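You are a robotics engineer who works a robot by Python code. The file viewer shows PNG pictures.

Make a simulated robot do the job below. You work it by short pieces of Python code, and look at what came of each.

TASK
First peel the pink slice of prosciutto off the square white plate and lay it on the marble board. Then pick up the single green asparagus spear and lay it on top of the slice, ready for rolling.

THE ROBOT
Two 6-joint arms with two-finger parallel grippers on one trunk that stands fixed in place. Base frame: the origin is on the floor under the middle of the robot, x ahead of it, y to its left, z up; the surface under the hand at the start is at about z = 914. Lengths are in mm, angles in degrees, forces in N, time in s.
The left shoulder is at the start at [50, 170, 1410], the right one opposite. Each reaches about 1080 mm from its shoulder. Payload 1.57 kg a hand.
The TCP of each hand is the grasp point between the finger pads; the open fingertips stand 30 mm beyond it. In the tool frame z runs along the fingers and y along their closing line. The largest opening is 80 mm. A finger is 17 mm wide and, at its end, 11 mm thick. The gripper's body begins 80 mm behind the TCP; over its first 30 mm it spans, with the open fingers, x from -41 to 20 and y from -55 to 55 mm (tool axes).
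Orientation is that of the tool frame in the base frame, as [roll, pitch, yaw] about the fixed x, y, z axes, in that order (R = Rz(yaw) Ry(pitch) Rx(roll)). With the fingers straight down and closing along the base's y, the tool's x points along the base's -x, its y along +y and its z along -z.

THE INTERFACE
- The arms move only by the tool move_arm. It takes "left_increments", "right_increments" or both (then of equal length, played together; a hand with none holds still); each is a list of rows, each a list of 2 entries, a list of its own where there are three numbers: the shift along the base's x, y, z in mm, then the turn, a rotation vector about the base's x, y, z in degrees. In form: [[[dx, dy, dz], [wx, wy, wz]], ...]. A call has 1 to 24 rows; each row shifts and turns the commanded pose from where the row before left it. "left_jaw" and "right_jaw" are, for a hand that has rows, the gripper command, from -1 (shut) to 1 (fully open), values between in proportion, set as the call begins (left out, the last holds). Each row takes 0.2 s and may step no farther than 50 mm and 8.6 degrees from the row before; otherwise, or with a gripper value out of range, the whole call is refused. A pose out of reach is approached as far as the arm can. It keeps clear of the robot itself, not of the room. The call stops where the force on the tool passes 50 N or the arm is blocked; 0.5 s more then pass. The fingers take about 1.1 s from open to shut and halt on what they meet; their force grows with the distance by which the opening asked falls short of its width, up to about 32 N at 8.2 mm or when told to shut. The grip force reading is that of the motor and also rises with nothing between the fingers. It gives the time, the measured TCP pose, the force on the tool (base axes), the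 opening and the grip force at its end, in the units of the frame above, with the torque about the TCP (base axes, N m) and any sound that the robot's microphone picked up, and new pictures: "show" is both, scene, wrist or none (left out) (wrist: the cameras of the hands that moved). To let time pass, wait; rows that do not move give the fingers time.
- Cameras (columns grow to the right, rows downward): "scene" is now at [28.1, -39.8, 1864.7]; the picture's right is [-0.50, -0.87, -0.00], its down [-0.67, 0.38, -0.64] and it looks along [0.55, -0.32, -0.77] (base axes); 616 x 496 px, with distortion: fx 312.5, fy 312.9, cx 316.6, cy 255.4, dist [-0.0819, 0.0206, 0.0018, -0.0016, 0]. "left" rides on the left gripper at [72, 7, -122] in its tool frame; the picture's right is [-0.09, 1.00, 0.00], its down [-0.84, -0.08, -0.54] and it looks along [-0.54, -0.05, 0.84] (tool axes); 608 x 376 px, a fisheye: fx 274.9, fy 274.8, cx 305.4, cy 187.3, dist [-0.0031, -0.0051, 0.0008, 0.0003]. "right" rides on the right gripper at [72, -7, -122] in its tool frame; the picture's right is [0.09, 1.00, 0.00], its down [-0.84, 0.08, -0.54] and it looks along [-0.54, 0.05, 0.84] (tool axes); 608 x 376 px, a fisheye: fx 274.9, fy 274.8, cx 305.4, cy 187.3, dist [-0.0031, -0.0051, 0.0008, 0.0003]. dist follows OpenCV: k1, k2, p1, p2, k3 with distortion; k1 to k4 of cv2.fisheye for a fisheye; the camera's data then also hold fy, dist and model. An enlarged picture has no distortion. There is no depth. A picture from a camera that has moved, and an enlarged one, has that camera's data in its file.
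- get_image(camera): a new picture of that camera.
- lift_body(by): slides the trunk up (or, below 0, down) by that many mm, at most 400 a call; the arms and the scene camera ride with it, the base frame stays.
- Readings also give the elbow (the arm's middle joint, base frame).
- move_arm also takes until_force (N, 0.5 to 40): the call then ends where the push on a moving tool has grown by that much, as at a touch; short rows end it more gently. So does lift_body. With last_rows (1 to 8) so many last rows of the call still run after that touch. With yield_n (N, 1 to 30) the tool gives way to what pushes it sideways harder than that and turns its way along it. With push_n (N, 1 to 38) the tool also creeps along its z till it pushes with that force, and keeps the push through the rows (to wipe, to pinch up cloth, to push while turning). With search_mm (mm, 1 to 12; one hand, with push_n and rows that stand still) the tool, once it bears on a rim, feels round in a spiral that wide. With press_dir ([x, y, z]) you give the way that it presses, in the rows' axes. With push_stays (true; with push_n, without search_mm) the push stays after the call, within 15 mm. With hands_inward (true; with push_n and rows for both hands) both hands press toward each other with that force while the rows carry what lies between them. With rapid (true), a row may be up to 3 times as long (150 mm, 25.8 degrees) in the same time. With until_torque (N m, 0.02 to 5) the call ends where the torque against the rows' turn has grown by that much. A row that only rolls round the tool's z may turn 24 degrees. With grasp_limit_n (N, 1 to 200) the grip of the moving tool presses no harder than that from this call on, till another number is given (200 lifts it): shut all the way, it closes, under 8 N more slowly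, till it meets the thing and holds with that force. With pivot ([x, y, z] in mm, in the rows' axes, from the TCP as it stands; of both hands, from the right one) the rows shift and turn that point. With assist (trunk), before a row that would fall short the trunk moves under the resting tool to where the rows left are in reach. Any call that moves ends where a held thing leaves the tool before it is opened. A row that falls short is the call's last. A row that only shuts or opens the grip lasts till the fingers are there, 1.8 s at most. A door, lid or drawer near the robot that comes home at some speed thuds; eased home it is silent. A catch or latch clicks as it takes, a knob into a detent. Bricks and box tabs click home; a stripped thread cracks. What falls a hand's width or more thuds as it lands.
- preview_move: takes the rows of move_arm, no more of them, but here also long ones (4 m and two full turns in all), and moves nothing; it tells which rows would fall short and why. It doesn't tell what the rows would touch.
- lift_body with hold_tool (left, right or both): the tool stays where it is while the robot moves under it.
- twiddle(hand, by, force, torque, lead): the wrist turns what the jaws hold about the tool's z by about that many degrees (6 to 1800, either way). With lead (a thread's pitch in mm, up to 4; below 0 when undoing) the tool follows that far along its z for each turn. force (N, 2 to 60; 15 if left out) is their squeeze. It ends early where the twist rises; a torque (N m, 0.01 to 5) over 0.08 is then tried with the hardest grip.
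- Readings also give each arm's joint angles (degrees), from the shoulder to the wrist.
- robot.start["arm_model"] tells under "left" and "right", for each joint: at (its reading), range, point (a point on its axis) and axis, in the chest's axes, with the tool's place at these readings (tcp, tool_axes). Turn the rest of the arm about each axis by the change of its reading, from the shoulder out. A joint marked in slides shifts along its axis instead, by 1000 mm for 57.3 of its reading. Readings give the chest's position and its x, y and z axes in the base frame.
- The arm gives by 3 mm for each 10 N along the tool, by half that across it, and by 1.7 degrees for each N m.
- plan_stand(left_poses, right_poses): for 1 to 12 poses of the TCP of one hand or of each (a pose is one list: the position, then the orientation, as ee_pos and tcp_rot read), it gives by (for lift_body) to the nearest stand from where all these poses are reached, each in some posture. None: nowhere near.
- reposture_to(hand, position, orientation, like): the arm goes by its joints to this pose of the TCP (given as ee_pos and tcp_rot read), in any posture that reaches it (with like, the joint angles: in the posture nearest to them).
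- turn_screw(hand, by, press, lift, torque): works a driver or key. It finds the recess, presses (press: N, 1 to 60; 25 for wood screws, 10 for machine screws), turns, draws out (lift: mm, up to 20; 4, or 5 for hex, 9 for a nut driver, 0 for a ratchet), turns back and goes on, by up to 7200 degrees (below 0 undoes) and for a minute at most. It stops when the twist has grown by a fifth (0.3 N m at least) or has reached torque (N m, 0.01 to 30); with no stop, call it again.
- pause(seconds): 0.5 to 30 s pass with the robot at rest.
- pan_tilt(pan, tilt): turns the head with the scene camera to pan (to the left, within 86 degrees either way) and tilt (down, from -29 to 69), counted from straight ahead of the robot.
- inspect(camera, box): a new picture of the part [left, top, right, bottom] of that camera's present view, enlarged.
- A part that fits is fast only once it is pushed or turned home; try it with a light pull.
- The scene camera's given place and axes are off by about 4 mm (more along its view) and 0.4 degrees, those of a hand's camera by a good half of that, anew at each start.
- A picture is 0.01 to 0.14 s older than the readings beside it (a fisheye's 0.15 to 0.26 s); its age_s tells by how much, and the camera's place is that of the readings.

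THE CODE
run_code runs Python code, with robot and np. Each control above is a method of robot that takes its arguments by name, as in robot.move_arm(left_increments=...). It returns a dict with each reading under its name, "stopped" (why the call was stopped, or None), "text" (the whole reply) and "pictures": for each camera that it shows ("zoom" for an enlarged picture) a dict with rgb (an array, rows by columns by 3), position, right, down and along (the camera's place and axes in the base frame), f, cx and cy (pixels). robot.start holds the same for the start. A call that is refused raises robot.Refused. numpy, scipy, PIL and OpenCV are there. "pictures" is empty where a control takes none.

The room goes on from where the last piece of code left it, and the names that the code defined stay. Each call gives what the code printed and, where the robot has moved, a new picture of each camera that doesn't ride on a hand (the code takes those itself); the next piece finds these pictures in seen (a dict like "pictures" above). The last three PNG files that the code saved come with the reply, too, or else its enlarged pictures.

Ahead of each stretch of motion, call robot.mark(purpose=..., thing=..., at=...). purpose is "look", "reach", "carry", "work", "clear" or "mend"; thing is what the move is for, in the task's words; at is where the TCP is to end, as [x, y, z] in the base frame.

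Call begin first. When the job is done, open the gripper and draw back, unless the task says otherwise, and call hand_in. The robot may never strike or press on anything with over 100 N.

Request:
begin()

```text
The code runs in /workdir/runs/start0.
time_s: 0.0
left_ee_pos: [794.4, 169.7, 1189.2]
left_tcp_rot: [-180.0, -0.1, 180.0]
left_wrist_force: [-0.3, -0.8, -0.2]
left_ft_torque: [0.0, 0.04, 0.01]
left_finger_gap: 80.0
left_finger_force: 0.2
left_joint angles: [0.0, 0.0, 9.0, 10.6, 0.0, -90.0, 0.0]
left_elbow: [689.9, 168.4, 1411.7]
right_ee_pos: [435.1, -590.6, 1188.7]
right_tcp_rot: [-180.0, 0.0, 180.0]
right_wrist_force: [-0.1, 0.1, 0.3]
right_ft_torque: [0.0, 0.02, 0.0]
right_finger_gap: 80.0
right_finger_force: 0.0
right_joint angles: [47.6, 0.0, 4.9, 4.8, 0.0, -90.0, -47.6]
right_elbow: [366.7, -516.2, 1414.3]
trunk travel left (down, up): [-915.0, 55.0]
chest position: [1.3, -0.9, 1408.4]
chest axes: [[1.0, 0.0, -0.0005], [0.0, 1.0, 0.0006], [0.0005, -0.0006, 1.0]]
head pan, tilt: [-29.9, 50.2]
at 0 s; pictures: scene
```

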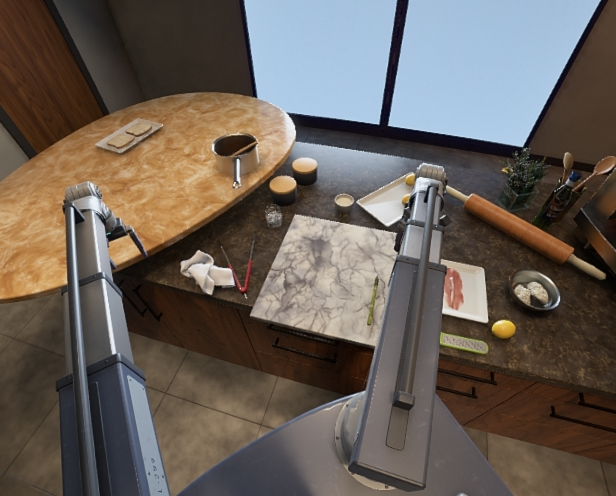

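```python
from PIL import Image
import json
print({k:v for k,v in robot.start.items() if k not in('pictures','text')})
def save(p,name,s=1):
    im=Image.fromarray(p['rgb']); 
    if s!=1: im=im.resize((int(im.width*s),int(im.height*s)),Image.LANCZOS)
    im.save(name)
def meta(p): return {k:v for k,v in p.items() if k!='rgb'}
r=robot.inspect(camera='scene',box=[340,220,520,365]); z1=r['pictures']['zoom']; save(z1,'z1.png'); print(meta(z1), z1['rgb'].shape)
r=robot.get_image(camera='right'); pr=r['pictures']['right']; save(pr,'r.png',2); print(meta(pr))
r=robot.get_image(camera='scene'); ps=r['pictures']['scene']; save(ps,'s.png',2); print(meta(ps))
```

```text
{'stopped': None, 'time_s': 0.0, 'left_ee_pos': [794.4, 169.7, 1189.2], 'left_tcp_rot': [-180.0, -0.1, 180.0], 'left_wrist_force': [-0.3, -0.8, -0.2], 'left_ft_torque': [0.0, 0.04, 0.01], 'left_finger_gap': 80.0, 'left_finger_force': 0.2, 'left_joint angles': [0.0, 0.0, 9.0, 10.6, 0.0, -90.0, 0.0], 'left_elbow': [689.9, 168.4, 1411.7], 'right_ee_pos': [435.1, -590.6, 1188.7], 'right_tcp_rot': [-180.0, 0.0, 180.0], 'right_wrist_force': [-0.1, 0.1, 0.3], 'right_ft_torque': [0.0, 0.02, 0.0], 'right_finger_gap': 80.0, 'right_finger_force': 0.0, 'right_joint angles': [47.6, 0.0, 4.9, 4.8, 0.0, -90.0, -47.6], 'right_elbow': [366.7, -516.2, 1414.3], 'trunk travel left (down, up)': [-915.0, 55.0], 'chest position': [1.3, -0.9, 1408.4], 'chest axes': [[1.0, 0.0, -0.0005], [0.0, 1.0, 0.0006], [0.0005, -0.0006, 1.0]], 'head pan, tilt': [-29.9, 50.2], 'arm_model': {'left': {'at': [0.0, 0.0, 8.98, 10.65, 0.0, -90.0, 0.0], 'range': [[-107.0, 107.0], [0.0, 0.0], [0.0, 14.0], [0.0, 14.0], [-164.0, 164.0], [-115.0, 115.0], [-172.0, 172.0]], 'point': [[49.4, 170.8, -109.4], [49.3, 170.8, 0.6], [486.1, 170.8, 0.8], [691.9, 170.8, 0.9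], [691.9, 170.8, 0.9], [791.9, 170.8, 1.0], [791.9, 170.8, -64.0]], 'axis': [[-0.0005, 0.0006, 1.0], [0.0, 0.0, 0.0], [1.0, 0.0, 0.0005], [1.0, 0.0, 0.0005], [-1.0, 0.0, -0.0005], [0.0, -1.0, 0.0005], [-0.0004, 0.0005, 1.0]], 'slides': [False, False, True, True, False, False, False], 'tcp': [792.0, 170.7, -219.0], 'tool_axes': [[-1.0, 0.0, -0.0004], [0.0, 1.0, -0.0005], [0.0004, -0.0005, -1.0]]}, 'right': {'at': [47.56, 0.0, 4.85, 4.85, 0.0, -90.0, -47.56], 'range': [[-107.0, 107.0], [0.0, 0.0], [0.0, 14.0], [0.0, 14.0], [-164.0, 164.0], [-115.0, 115.0], [-172.0, 172.0]], 'point': [[49.4, -169.2, -109.2], [49.3, -169.2, 0.8], [295.4, -438.3, 1.1], [366.0, -515.5, 1.2], [366.0, -515.5, 1.2], [433.5, -589.3, 1.2], [433.5, -589.3, -63.8]], 'axis': [[0.0005, -0.0006, -1.0], [0.0, 0.0, 0.0], [0.6748, -0.738, 0.0008], [0.6748, -0.738, 0.0008], [0.6748, -0.738, 0.0008], [-0.738, -0.6748, 0.0001], [0.0004, -0.0006, -1.0]], 'slides': [False, False, True, True, False, False, False], 'tcp': [433.6, -589.4, -218.8], 'tool_axes': [[-1.0, -0.0001, -0.0004], [-0.0001, 1.0, -0.0006], [0.0004, -0.0006, -1.0]]}}}
{'position': array([  28.1,  -39.8, 1864.7]), 'right': array([-4.988e-01, -8.667e-01, -3.000e-04]), 'down': array([-0.6663,  0.3837, -0.6394]), 'along': array([ 0.5543, -0.3187, -0.7689]), 'f': 1017.0, 'cx': -76.4, 'cy': 124.8, 'age_s': 0.023} (500, 616, 3)
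{'position': array([ 363.7, -597.7, 1310.1]), 'right': array([-0.0922,  0.9957,  0.0014]), 'down': array([0.8371, 0.0767, 0.5416]), 'along': array([ 0.5393,  0.0511, -0.8406]), 'f': 274.9, 'cx': 305.4, 'cy': 187.3, 'fy': 274.8, 'dist': array([-0.0031, -0.0051,  0.0008,  0.0003]), 'model': 'fisheye', 'age_s': 0.169}
{'position': array([  28.1,  -39.8, 1864.7]), 'right': array([-4.988e-01, -8.667e-01, -3.000e-04]), 'down': array([-0.6663,  0.3837, -0.6394]), 'along': array([ 0.5543, -0.3187, -0.7689]), 'f': 312.5, 'cx': 316.6, 'cy': 255.4, 'fy': 312.9, 'dist': array([-0.0819,  0.0206,  0.0018, -0.0016,  0.    ]), 'model': 'radial', 'age_s': 0.023}
at 0 s; pictures: z1.png, r.png, s.png
```

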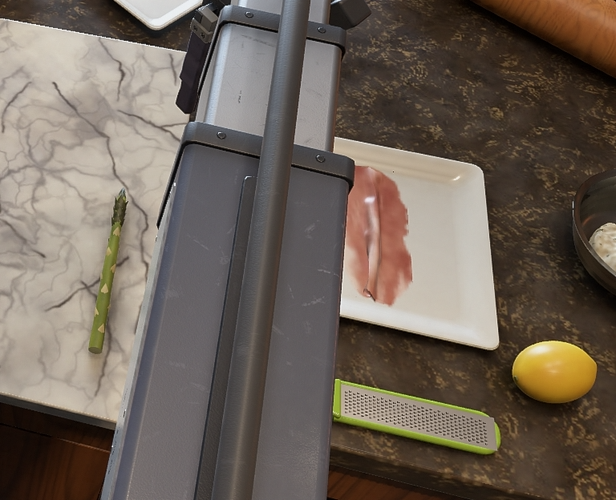

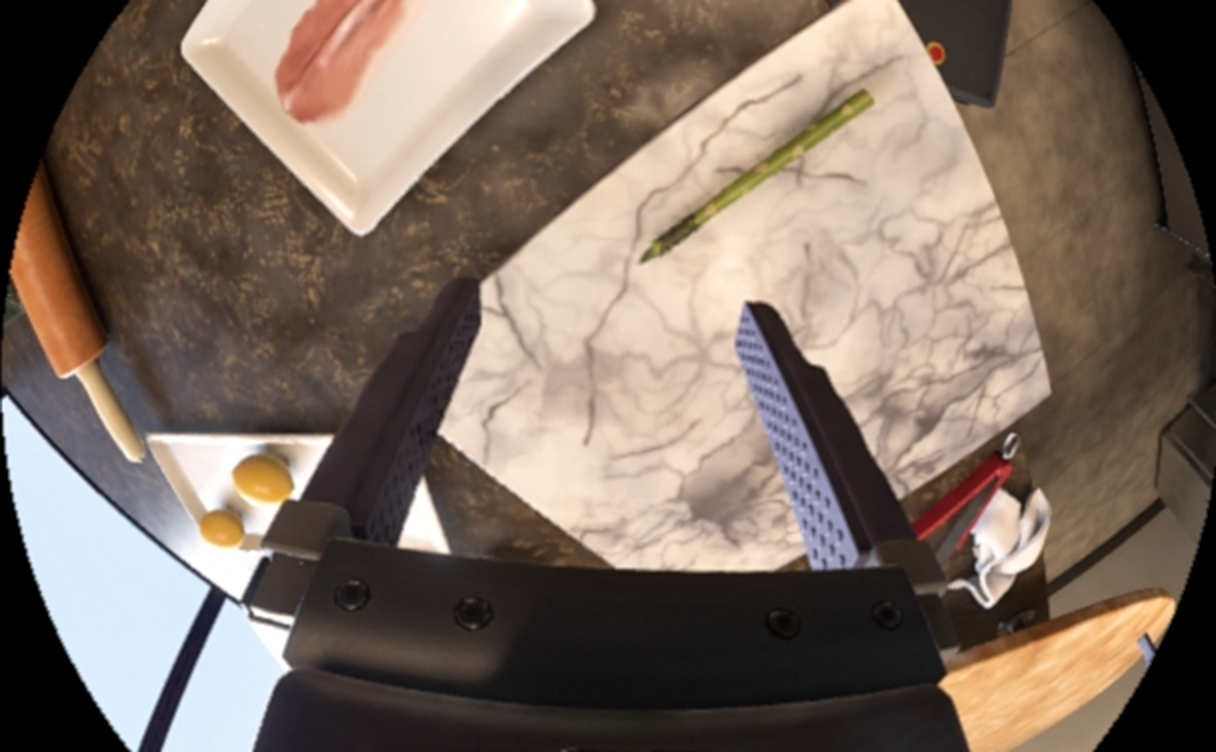

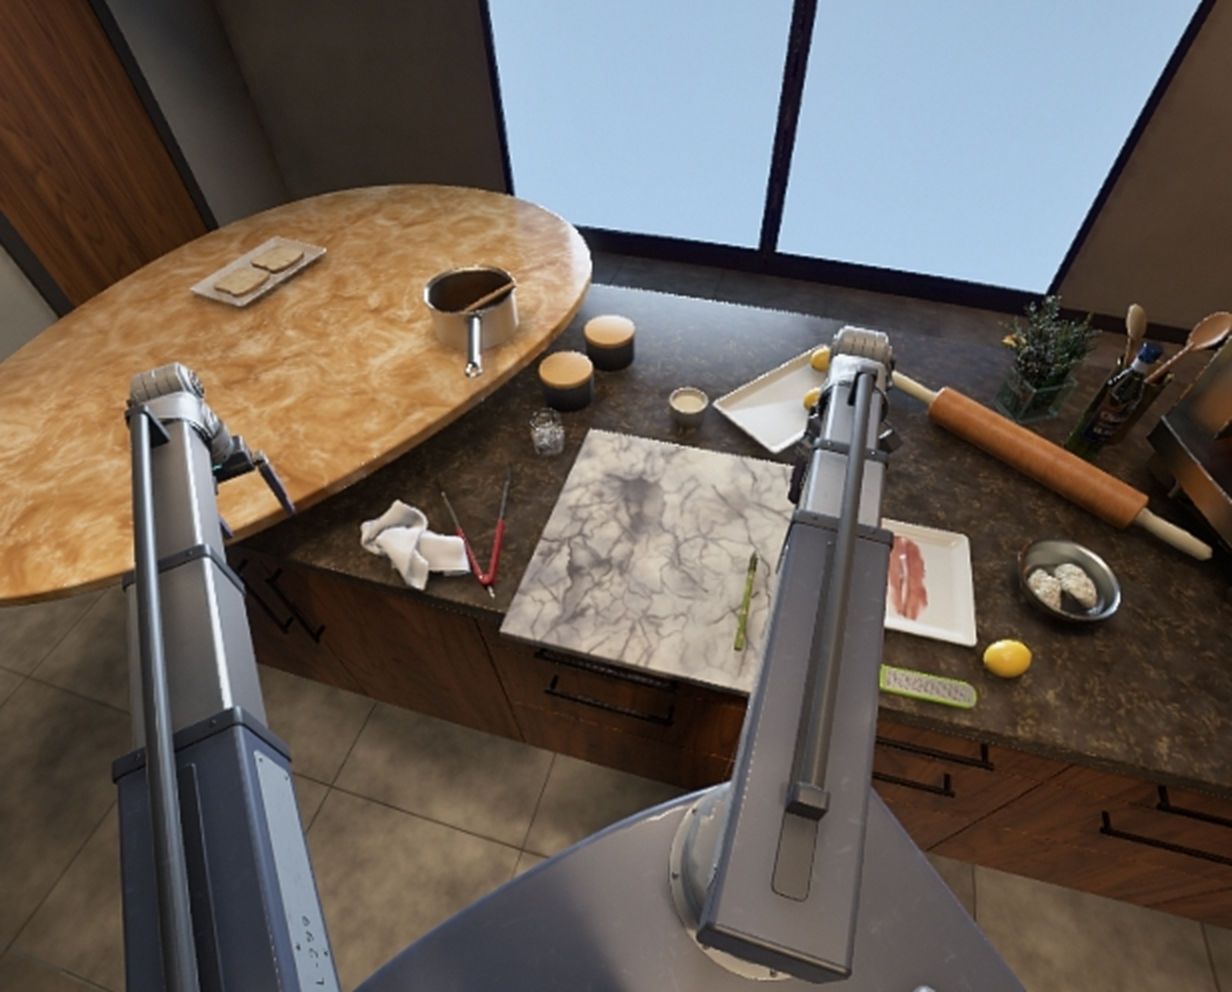

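```python
r=robot.inspect(camera='scene',box=[420,250,500,330]); z2=r['pictures']['zoom']; save(z2,'z2.png',1.5); print(meta(z2), z2['rgb'].shape)
r=robot.inspect(camera='right',box=[80,0,300,130]); z3=r['pictures']['zoom']; save(z3,'z3.png',1.5); print(meta(z3), z3['rgb'].shape)
r=robot.get_image(camera='left'); pl=r['pictures']['left']; save(pl,'l.png',2); print(meta(pl))
print(robot.preview_move(right_increments=[[[0,0,-200],[0,0,0]]])['text'])
```

```text
{'position': array([  28.1,  -39.8, 1864.7]), 'right': array([-4.988e-01, -8.667e-01, -3.000e-04]), 'down': array([-0.6663,  0.3837, -0.6394]), 'along': array([ 0.5543, -0.3187, -0.7689]), 'f': 1894.5, 'cx': -583.9, 'cy': 35.0, 'age_s': 0.023} (500, 616, 3)
{'position': array([ 363.7, -597.7, 1310.1]), 'right': array([-0.0922,  0.9957,  0.0014]), 'down': array([0.8371, 0.0767, 0.5416]), 'along': array([ 0.5393,  0.0511, -0.8406]), 'f': 433.2, 'cx': 616.5, 'cy': 605.9, 'age_s': 0.169} (608, 608, 3)
{'position': array([ 720.1,  175.6, 1309.9]), 'right': array([0.093 , 0.9956, 0.0011]), 'down': array([ 0.8368, -0.0788,  0.5418]), 'along': array([ 0.5396, -0.0495, -0.8405]), 'f': 274.9, 'cx': 305.4, 'cy': 187.3, 'fy': 274.8, 'dist': array([-0.0031, -0.0051,  0.0008,  0.0003]), 'model': 'fisheye', 'age_s': 0.168}
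right hand would fall short: row 1 (row 1: the arm can't take that pose from this posture; short by 199.0 mm and 0.0 degrees; the last pose is in reach with the trunk moved by -200.0 mm; with assist the robot looks for a place from which the rows are in reach)
at 0 s; pictures: scene, z2.png, z3.png, l.png
```

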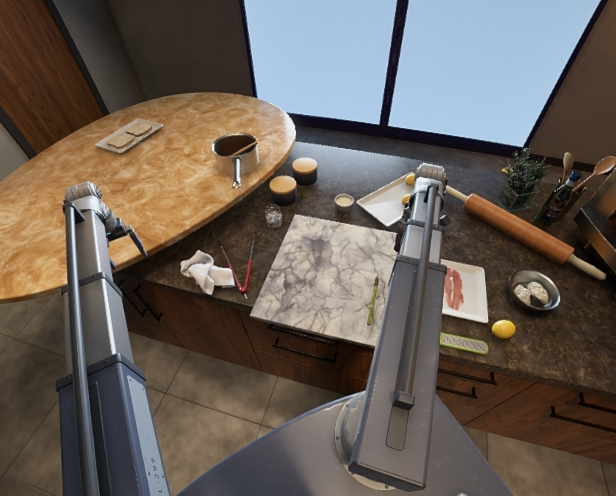

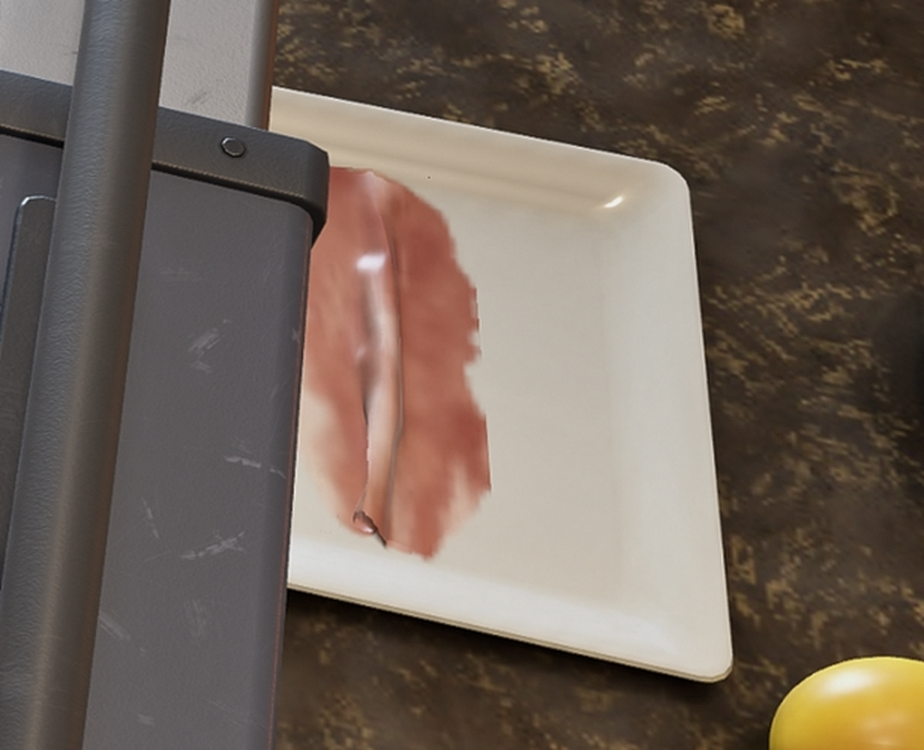

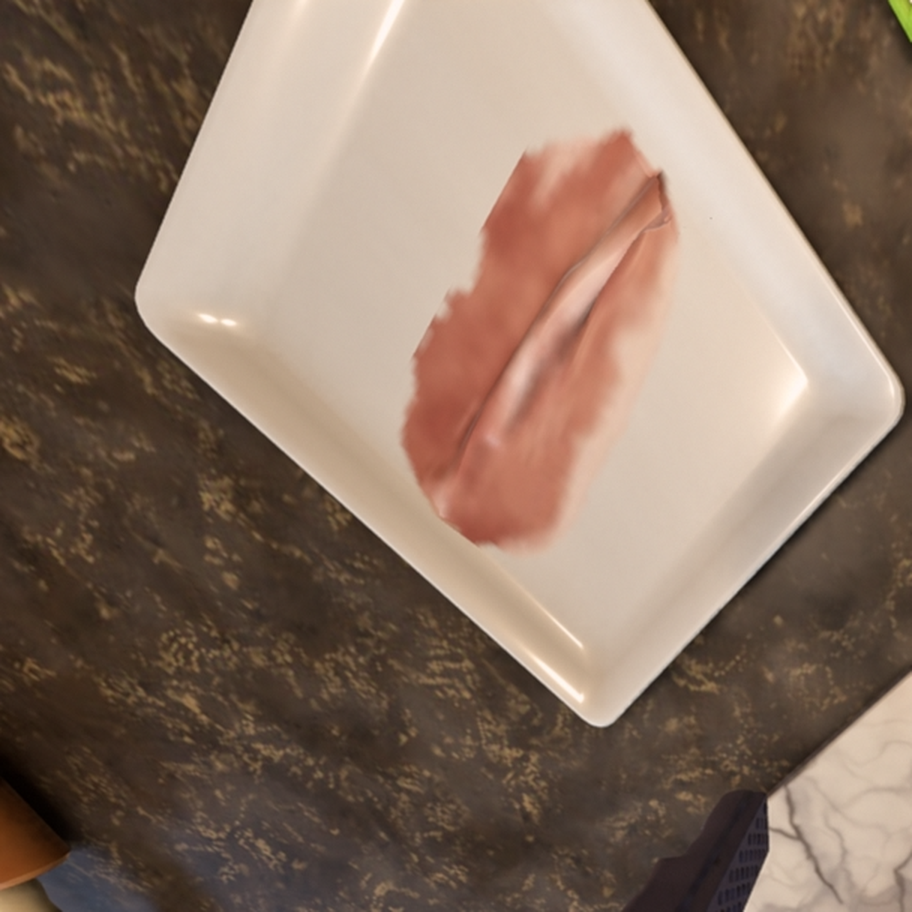

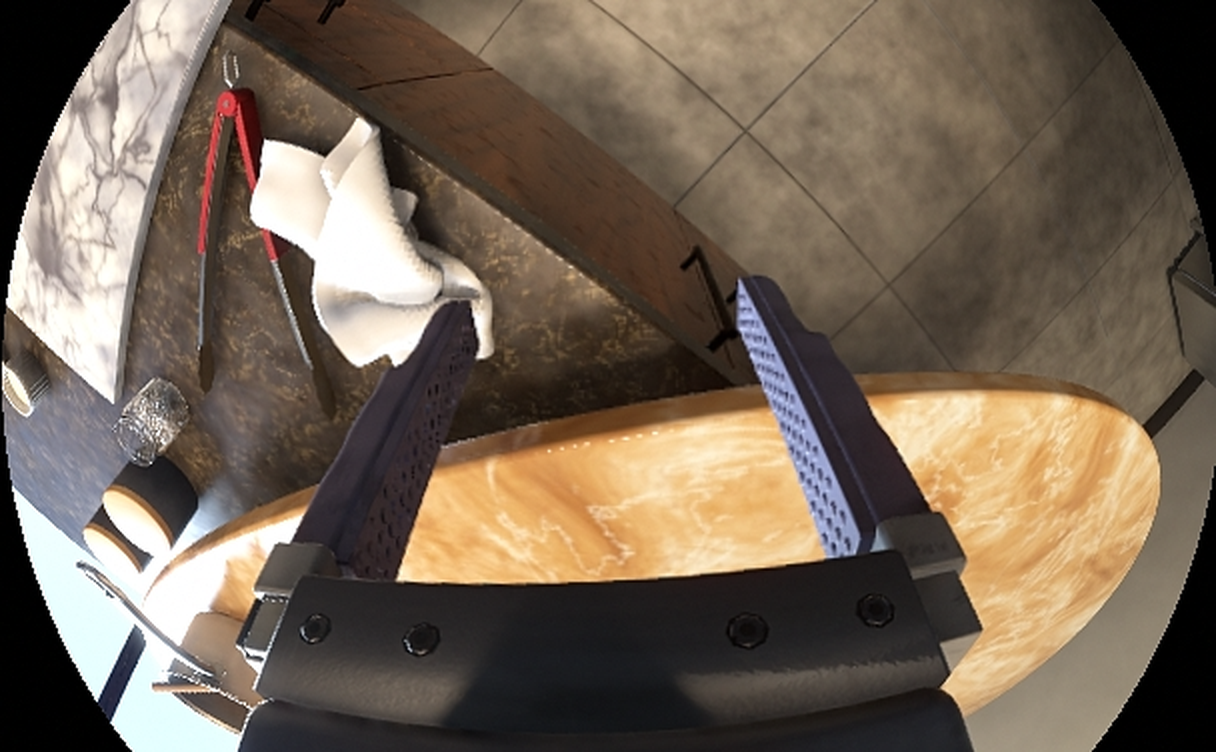

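```python
import cv2
def ray(p,u,v):
    K=np.array([[p['f'],0,p['cx']],[0,p.get('fy',p['f']),p['cy']],[0,0,1.]])
    pt=np.array([[[u,v]]],float)
    m=p.get('model')
    if m=='fisheye': x,y=cv2.fisheye.undistortPoints(pt,K,np.array(p['dist'],float))[0,0]
    elif m=='radial': x,y=cv2.undistortPoints(pt,K,np.array(p['dist'],float))[0,0]
    else: x,y=(u-p['cx'])/p['f'],(v-p['cy'])/p['f']
    d=x*np.array(p['right'])+y*np.array(p['down'])+np.array(p['along'])
    return np.array(p['position'],float),d/np.linalg.norm(d)
def onz(p,u,v,z):
    o,d=ray(p,u,v); return o+d*(z-o[2])/d[2]
def tri(*obs):
    A=np.zeros((3,3));b=np.zeros(3);rs=[]
    for p,u,v in obs:
        o,d=ray(p,u,v);M=np.eye(3)-np.outer(d,d);A+=M;b+=M@o;rs.append((o,M))
    X=np.linalg.solve(A,b)
    return X.round(1),[round(float(np.linalg.norm(M@(X-o))),1) for o,M in rs]
def proj(p,X):
    X=np.asarray(X,float).reshape(-1,3)-np.array(p['position'])
    c=np.stack([X@np.array(p['right']),X@np.array(p['down']),X@np.array(p['along'])],1)
    m=p.get('model'); fx=p['f']; fy=p.get('fy',fx)
    if m=='fisheye':
        rr=np.hypot(c[:,0],c[:,1]); th=np.arctan2(rr,c[:,2]); k=p['dist']
        td=th*(1+k[0]*th**2+k[1]*th**4+k[2]*th**6+k[3]*th**8)
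        x=c[:,0]/rr*td;y=c[:,1]/rr*td
    else:
        x=c[:,0]/c[:,2];y=c[:,1]/c[:,2]
        if m=='radial':
            k1,k2,p1,p2,k3=p['dist'];r2=x*x+y*y;g=1+k1*r2+k2*r2**2+k3*r2**3
            x,y=x*g+2*p1*x*y+p2*(r2+2*x*x),y*g+p1*(r2+2*y*y)+2*p2*x*y
    return np.stack([fx*x+p['cx'],fy*y+p['cy']],1)
def S(u,v,s): return ((u+.5)/s-.5,(v+.5)/s-.5)
print('plate corner', tri((z2,*S(683,170,1.5)),(z3,*S(137,303,1.5))))
print('slice corner', tri((z2,*S(430,559,1.5)),(z3,*S(627,129,1.5))))
print('slice corner2', tri((z2,*S(490,489,1.5)),(z3,*S(526,151,1.5))))
print('slice notch', tri((z2,*S(466,365,1.5)),(z3,*S(471,291,1.5))))
print('ridge end', tri((z2,*S(386,546,1.5)),(z3,*S(662,173,1.5))))
print('ridge end top', tri((z2,*S(358,512,1.5)),(z3,*S(660,222,1.5))))
print('asp tip', tri((z1,123,189),(pr,*S(640,263,2))))
print('asp butt', tri((z1,95,350),(pr,*S(870,97,2))))
print('board near left corner', tri((ps,*S(500,630,2)),(pr,*S(1050,392,2))))
print('board far left corner', tri((ps,*S(590,429,2)),(pl,*S(113,402,2))))
print('tong', tri((ps,*S(487,580,2)),(pl,*S(226,103,2))))
for uv in [(228,28),(355,100),(600,280),(730,380)]: print('counter edge',onz(pl,*S(*uv,2),914).round())
for uv in [(290,562),(490,612),(900,720),(1200,785)]: print('counter edge s',onz(ps,*S(*uv,2),914).round())
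def ortho(p,c,z,half,res,ang=0):
    n=int(2*half/res); g=(np.arange(n)-n/2+.5)*res
    a=np.radians(ang); up=np.array([np.cos(a),np.sin(a)]); rt=np.array([np.sin(a),-np.cos(a)])
    U,V=np.meshgrid(g,g)
    XY=np.array(c[:2])+U[...,None]*rt-V[...,None]*up
    P=np.concatenate([XY,np.full((n,n,1),z)],2)
    uv=proj(p,P.reshape(-1,3)).reshape(n,n,2).astype(np.float32)
    return cv2.remap(p['rgb'],uv[...,0],uv[...,1],cv2.INTER_CUBIC)
for z in (1000,1040,1080):
    print(z,[onz(pl,*S(*uv,2),z).round()[:2].tolist() for uv in [(200,555),(450,465),(600,430),(750,408),(950,392)]],[onz(ps,*S(*uv,2),z).round()[:2].tolist() for uv in [(500,378),(400,450),(300,502),(230,530),(100,580)]])
Image.fromarray(ortho(ps,[500,-300],914,700,1.4)).save('o.png')
```

```text
plate corner (array([ 326.2, -951.6,  927.3]), [3.8, 3.8])
slice corner (array([ 250.6, -730.8,  919.4]), [3.2, 3.2])
slice corner2 (array([ 260.8, -773. ,  919.7]), [3.4, 3.4])
slice notch (array([ 306.1, -808.2,  919.1]), [3.7, 3.7])
ridge end (array([ 262.3, -717.4,  923.4]), [3.7, 3.7])
ridge end top (array([ 277.6, -719. ,  924.6]), [3.0, 3.0])
asp tip (array([ 498.4, -564.8,  949.9]), [1.7, 1.7])
asp butt (array([ 355.3, -422.2,  946.6]), [1.9, 1.9])
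board near left corner (array([ 583.8, -101.6,  935.9]), [1.4, 1.4])
board far left corner (array([ 947.7, -459.1,  931.4]), [2.5, 2.5])
tong (array([ 686.7, -117.9,  938.2]), [2.3, 2.3])
counter edge [ 621. -118.  914.]
counter edge [716. -14. 914.]
counter edge [886. 152. 914.]
counter edge [989. 255. 914.]
counter edge s [931. 192. 914.]
counter edge s [ 641. -101.  914.]
counter edge s [ 133. -585.  914.]
counter edge s [-189. -916.  914.]
1000 [[1131.0, -364.0], [991.0, 24.0], [965.0, 145.0], [956.0, 253.0], [960.0, 423.0]] [[1130.0, -333.0], [1020.0, -76.0], [982.0, 128.0], [979.0, 256.0], [980.0, 477.0]]
1040 [[1078.0, -295.0], [956.0, 43.0], [933.0, 149.0], [926.0, 243.0], [929.0, 391.0]] [[1079.0, -320.0], [974.0, -74.0], [937.0, 120.0], [935.0, 242.0], [936.0, 453.0]]
1080 [[1025.0, -225.0], [921.0, 63.0], [902.0, 153.0], [895.0, 233.0], [898.0, 359.0]] [[1028.0, -306.0], [928.0, -72.0], [893.0, 113.0], [891.0, 228.0], [892.0, 429.0]]
at 0 s; pictures: o.png
```

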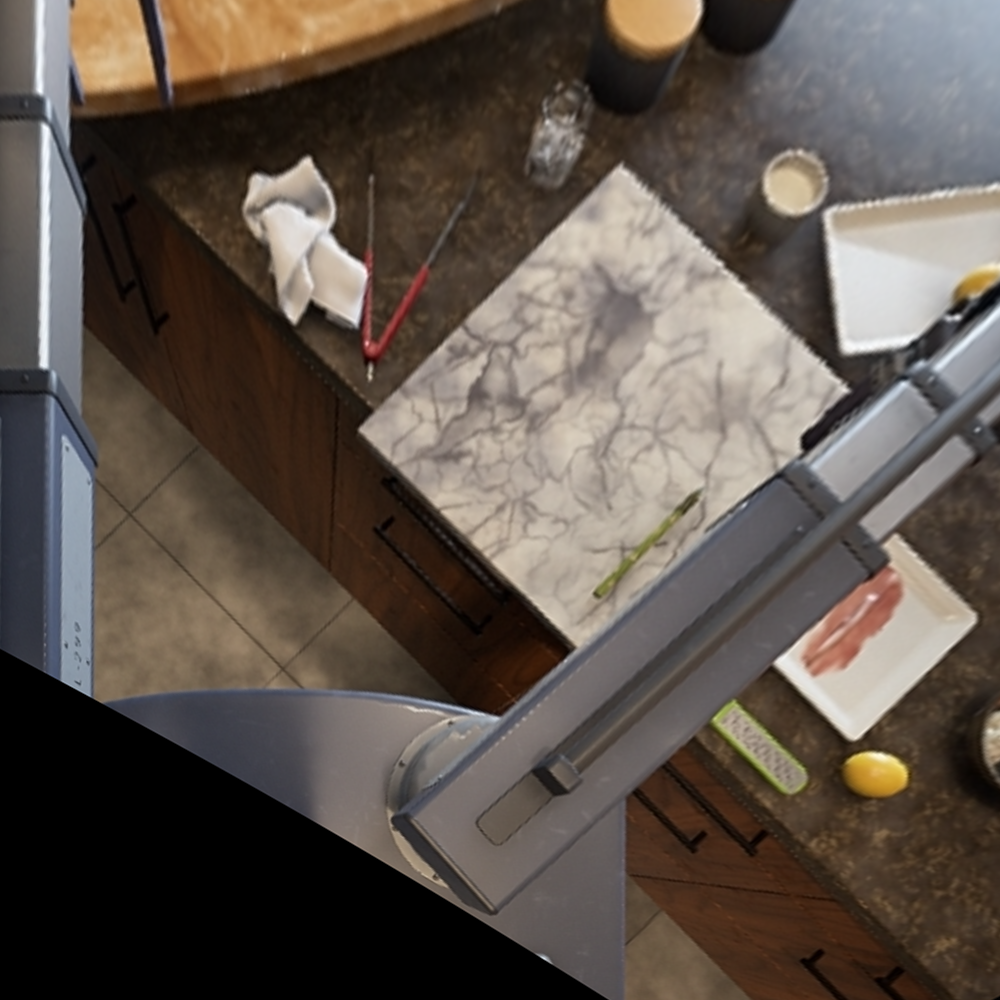

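```python
for dz in (-5,-15,-30,-50,20):
    print(dz, robot.preview_move(right_increments=[[[0,0,dz],[0,0,0]]])['text'])
r=robot.inspect(camera='right',box=[125,0,215,70]); z4=r['pictures']['zoom']; save(z4,'z4.png',1.5); print(meta(z4), z4['rgb'].shape)
o1=ortho(z3,[320,-780],919,130,0.4); o2=ortho(z2,[320,-780],919,130,0.4)
Image.fromarray(np.hstack([o1,o2])).save('o.png')
```

```text
-5 right hand would fall short: row 1 (row 1: the arm can't take that pose from this posture; short by 5.0 mm and 0.0 degrees; no clear posture reaches the last pose from here; with assist the robot looks for a place from which the rows are in reach)
-15 right hand would fall short: row 1 (row 1: the arm can't take that pose from this posture; short by 15.0 mm and 0.0 degrees; no clear posture reaches the last pose from here; with assist the robot looks for a place from which the rows are in reach)
-30 right hand would fall short: row 1 (row 1: the arm can't take that pose from this posture; short by 29.0 mm and 0.0 degrees; no clear posture reaches the last pose from here; with assist the robot looks for a place from which the rows are in reach)
-50 right hand would fall short: row 1 (row 1: the arm can't take that pose from this posture; short by 49.0 mm and 0.0 degrees; the last pose is in reach with the trunk moved by -50.0 mm; with assist the robot looks for a place from which the rows are in reach)
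20 right hand would fall short: row 1 (row 1: the arm can't take that pose from this posture; short by 20.0 mm and 0.0 degrees; no clear posture reaches the last pose from here; with assist the robot looks for a place from which the rows are in reach)
{'position': array([ 363.7, -597.7, 1310.1]), 'right': array([-0.0922,  0.9957,  0.0014]), 'down': array([0.8371, 0.0767, 0.5416]), 'along': array([ 0.5393,  0.0511, -0.8406]), 'f': 998.5, 'cx': 972.6, 'cy': 1045.9, 'age_s': 0.169} (608, 608, 3)
at 0 s; pictures: scene, z4.png, o.png
```

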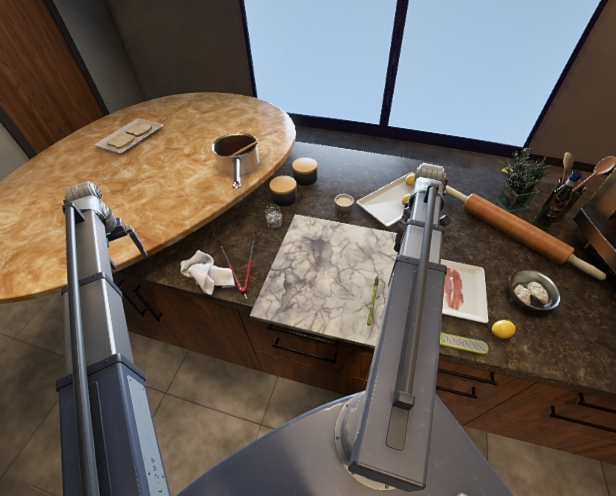

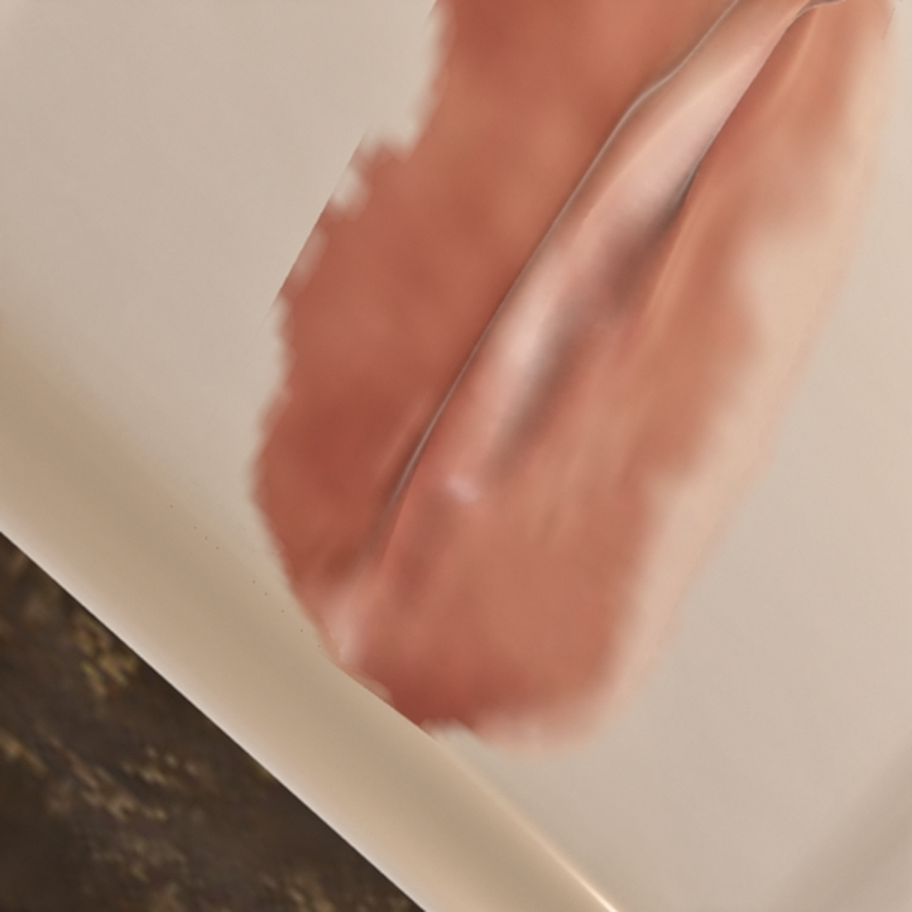

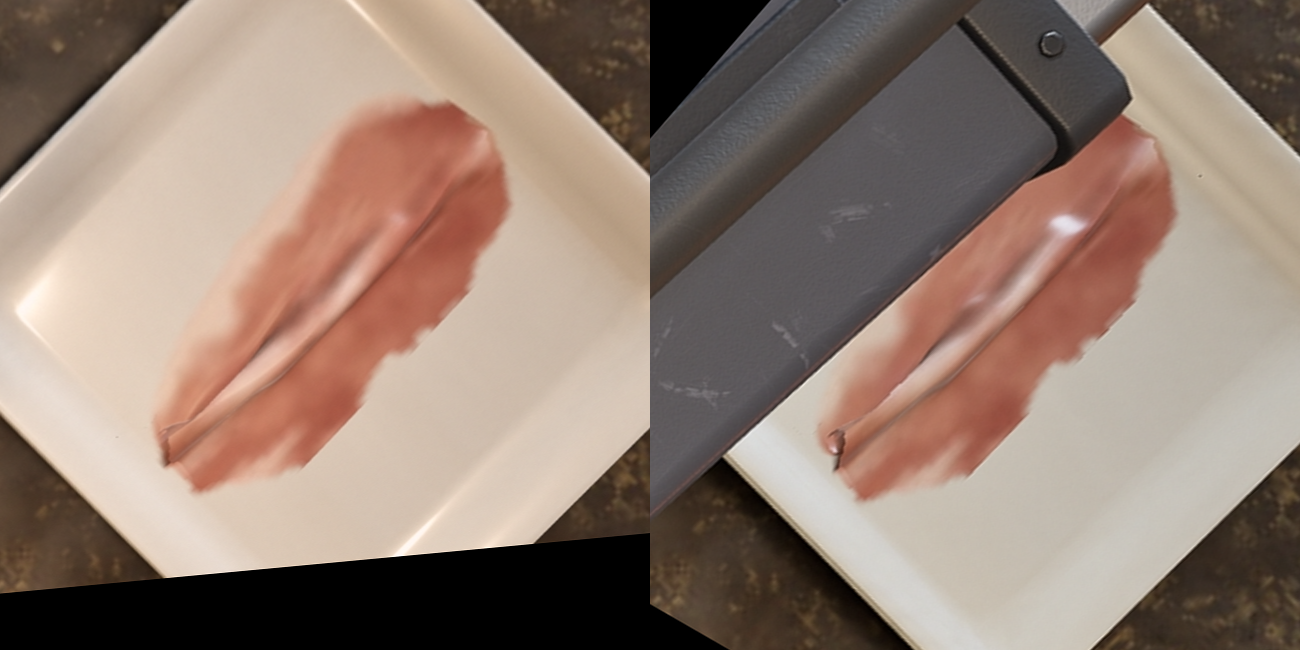

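```python
from scipy.spatial.transform import Rotation as Rot
last=robot.start
def show(r):
    global last; last=r
    print({k:r.get(k) for k in ('stopped','time_s','right_ee_pos','right_tcp_rot','right_wrist_force','right_finger_gap','right_finger_force','right_joint angles','left_ee_pos','left_wrist_force','chest position')})
    for l in r['text'].split('\n'):
        if 'sound' in l.lower() or 'short' in l.lower(): print(l)
    return r
def rows(d,w,n):
    t=np.linspace(0,1,n+1); s=(1-np.cos(np.pi*t))/2; ds=np.diff(s)
    return [[(np.array(d,float)*k).tolist(),(np.array(w,float)*k).tolist()] for k in ds]
G=np.array([284,-733.])
robot.mark(purpose='reach',thing='pink slice of prosciutto',at=[G[0],G[1],950])
p=np.array(last['right_ee_pos'])
r=show(robot.move_arm(right_increments=rows([G[0]-p[0],G[1]-p[1],0],[0,0,-44],9),right_jaw=-0.15))
pr1=robot.get_image(camera='right')['pictures']['right']; save(pr1,'r.png',2)
uv=proj(pr1,[335,-780,919])[0]; print(uv)
z5=robot.inspect(camera='right',box=[int(uv[0]-90),int(max(0,uv[1]-85)),int(uv[0]+90),int(uv[1]+85)])['pictures']['zoom']; save(z5,'z5.png',1.5)
```

```text
{'stopped': None, 'time_s': 2.2, 'right_ee_pos': [282.5, -732.5, 1187.8], 'right_tcp_rot': [179.8, 0.0, 136.0], 'right_wrist_force': [-0.1, -0.2, 0.3], 'right_finger_gap': 34.5, 'right_finger_force': 0.0, 'right_joint angles': [67.6, 0.0, 6.0, 6.0, 0.1, -90.0, -23.6], 'left_ee_pos': [793.9, 169.2, 1189.4], 'left_wrist_force': [0.1, -0.1, 0.1], 'chest position': [1.0, -1.3, 1408.4]}
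[302.0926206  125.81744897]
at 2 s; pictures: scene, r.png, z5.png
```

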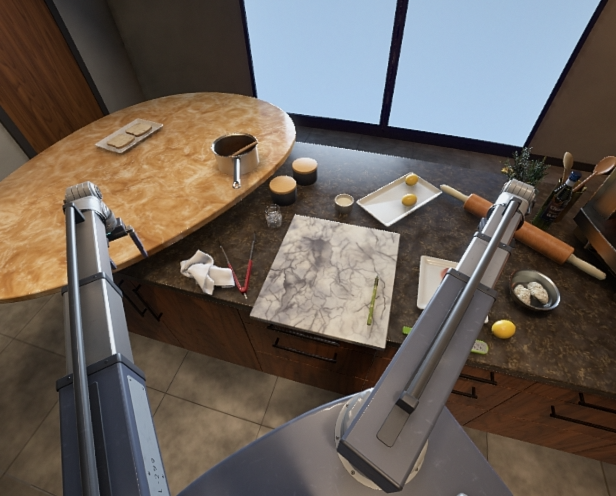

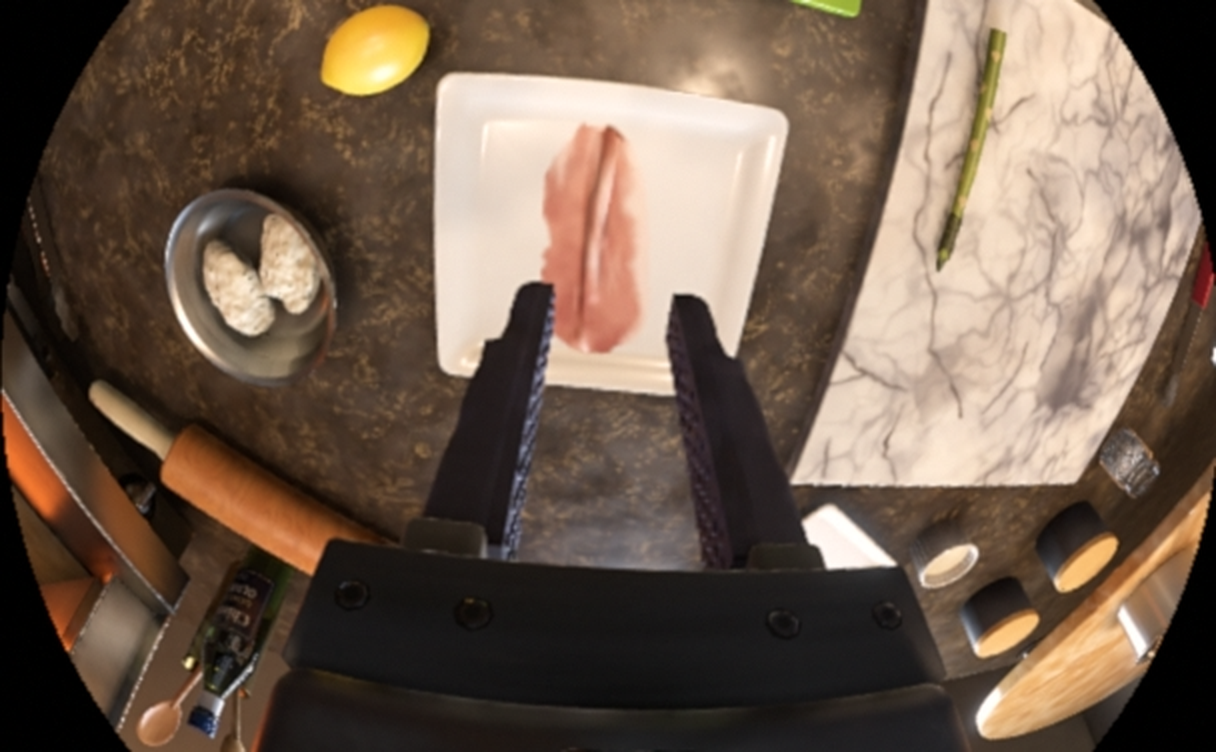

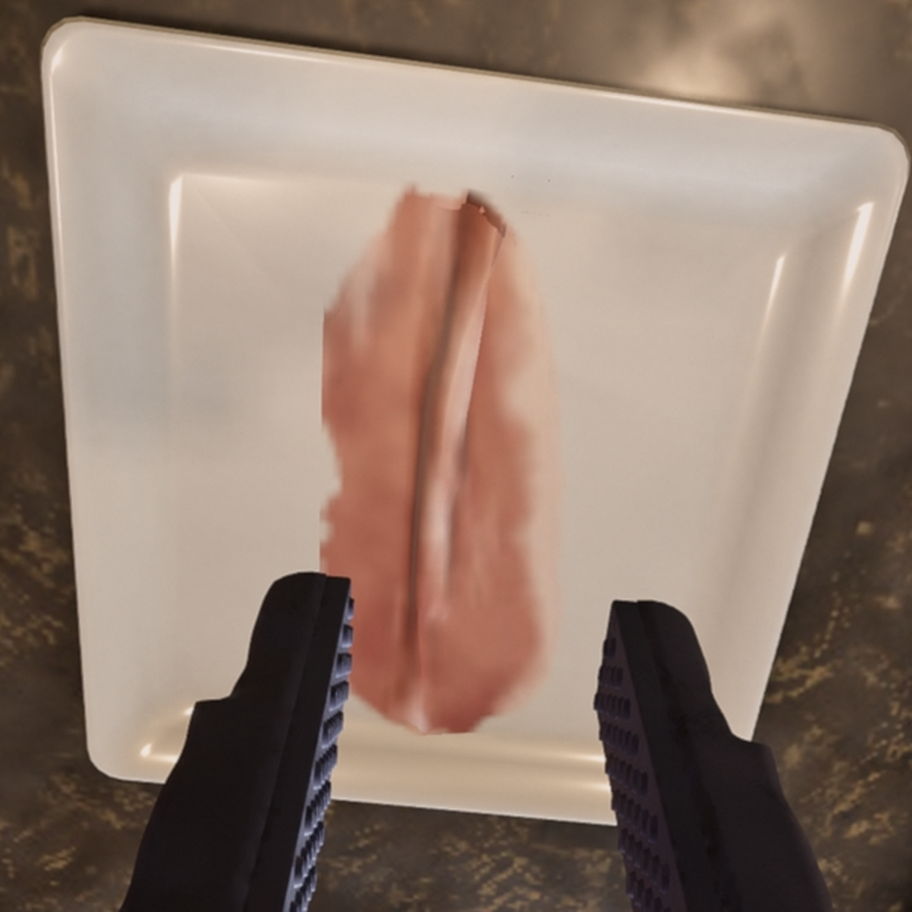

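```python
ps1=seen['scene']
zb=robot.inspect(camera='scene',box=[240,200,420,355])['pictures']['zoom']
za=robot.inspect(camera='right',box=[420,5,550,145])['pictures']['zoom']
print('corner',tri((z3,*S(627,129,1.5)),(z5,*S(411,185,1.5))))
print('corner2',tri((z3,*S(526,151,1.5)),(z5,*S(324,313,1.5))))
print('ridge end base',tri((z3,*S(662,173,1.5)),(z5,*S(469,191,1.5))))
r=show(robot.lift_body(by=-192))
pr2=robot.get_image(camera='right')['pictures']['right']; save(pr2,'r.png',2)
uv=proj(pr2,[290,-740,919])[0]; print(uv)
z6=robot.inspect(camera='right',box=[int(uv[0]-70),int(max(0,uv[1]-70)),int(uv[0]+70),int(uv[1]+70)])['pictures']['zoom']; save(z6,'z6.png',1.5)
pl2=robot.get_image(camera='left')['pictures']['left']; save(pl2,'l.png',1.5)
```

```text
corner (array([ 250.7, -730.4,  912.2]), [0.0, 0.0])
corner2 (array([ 260.9, -774.9,  910.3]), [1.0, 1.0])
ridge end base (array([ 262.5, -717.6,  913.5]), [0.3, 0.3])
{'stopped': None, 'time_s': 5.0, 'right_ee_pos': [283.0, -731.7, 995.7], 'right_tcp_rot': [179.8, 0.0, 136.0], 'right_wrist_force': [-0.3, -0.1, 0.1], 'right_finger_gap': 34.5, 'right_finger_force': 0.1, 'right_joint angles': [67.6, 0.0, 6.0, 6.0, 0.1, -90.0, -23.6], 'left_ee_pos': [792.6, 170.0, 997.2], 'left_wrist_force': [-0.4, 0.8, -0.2], 'chest position': [-0.7, -0.5, 1217.4]}
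[304.51943792 138.0521779 ]
at 5 s; pictures: scene, r.png, z6.png, l.png
```

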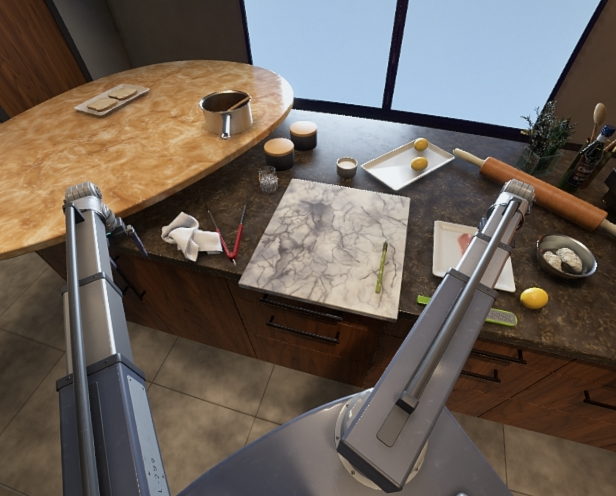

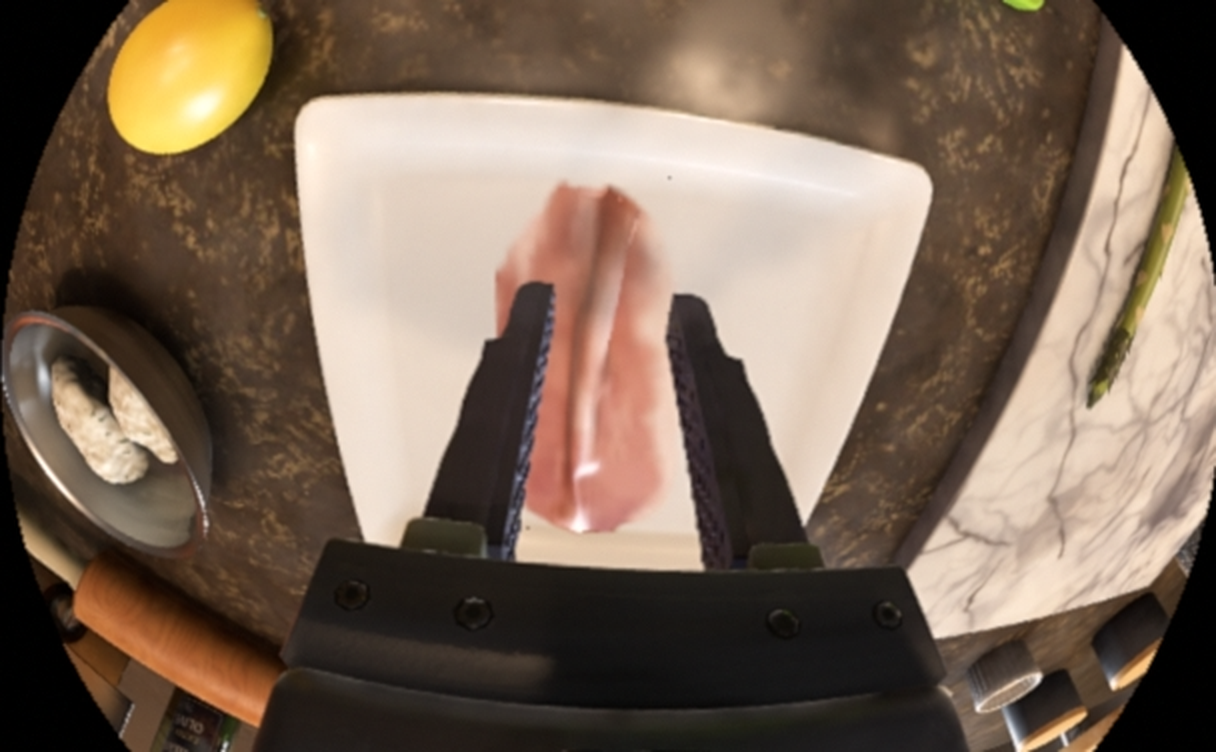

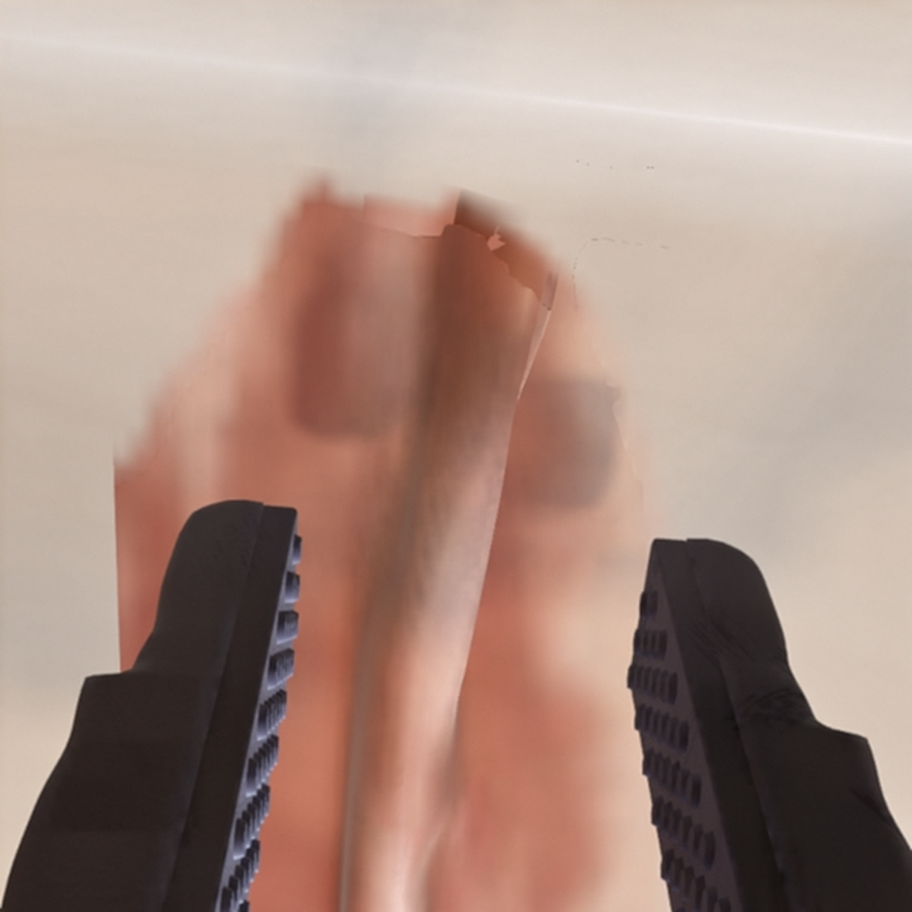

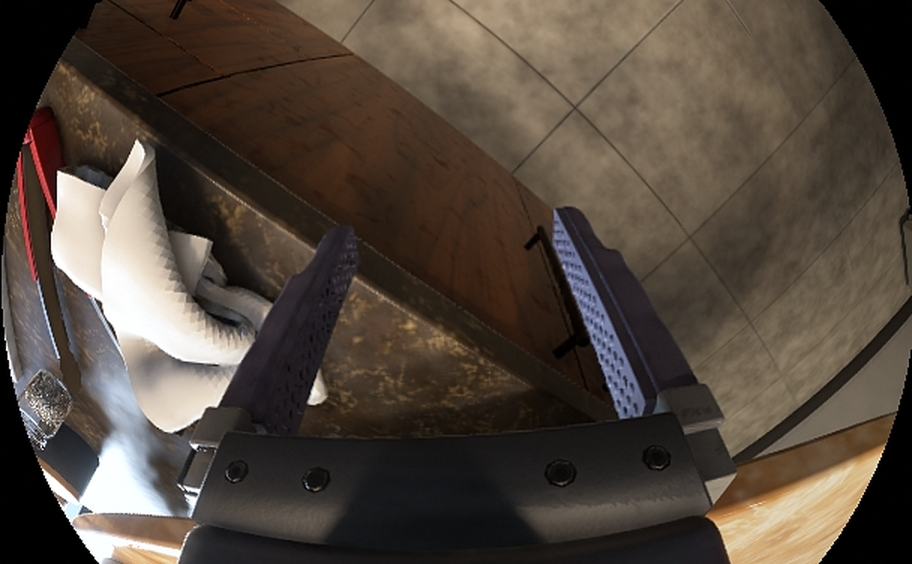

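```python
print('corner',tri((z3,*S(627,129,1.5)),(z6,*S(323,178,1.5))))
print('corner2',tri((z3,*S(526,151,1.5)),(z6,*S(114,455,1.5))))
print('ridge end base',tri((z3,*S(662,173,1.5)),(z6,*S(459,190,1.5))))
print('ridge end top',tri((z3,*S(648,229,1.5)),(z6,*S(550,309,1.5))))
print('ridge end top2',tri((z5,*S(503,237,1.5)),(z6,*S(550,309,1.5))))
print('far end',tri((z5,*S(422,732,1.5)),(pr2,*S(579,531,2))))
def toolR(r): return Rot.from_euler('xyz',r['right_tcp_rot'],degrees=True).as_matrix()
def overlay(p,r,z,name,gap=None,s=1.5,shift=(0,0,0)):
    im=cv2.resize(p['rgb'],None,fx=s,fy=s,interpolation=cv2.INTER_CUBIC)
    R=toolR(r); T=np.array(r['right_ee_pos']); g=gap or r['right_finger_gap']
    for sg in (1,-1):
        P=np.array([[-8.5,sg*g/2,30],[8.5,sg*g/2,30],[8.5,sg*(g/2+11),30],[-8.5,sg*(g/2+11),30]])@R.T+T
        cv2.polylines(im,[((proj(p,P)+.5)*s).astype(np.int32)],True,(255,255,0),1)
        P=P+np.array(shift); P[:,2]=z
        cv2.polylines(im,[((proj(p,P)+.5)*s).astype(np.int32)],True,(0,0,255),1)
    Image.fromarray(im).save(name)
overlay(z6,last,918,'ov.png')
Image.fromarray(np.hstack([ortho(q,[290,-740],917,60,0.25,-44) for q in (z3,z5,z6)])).save('o.png')
```

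```text
corner (array([ 251. , -730. ,  913.1]), [0.2, 0.2])
corner2 (array([ 260.4, -774.8,  910.5]), [0.8, 0.8])
ridge end base (array([ 262.2, -717.8,  912.6]), [0.2, 0.2])
ridge end top (array([ 280.2, -720.3,  919.4]), [3.4, 3.4])
ridge end top2 (array([ 278. , -716.9,  922.3]), [0.2, 0.2])
far end (array([ 396.6, -848.2,  915.6]), [0.7, 0.7])
at 5 s; pictures: ov.png, o.png
```

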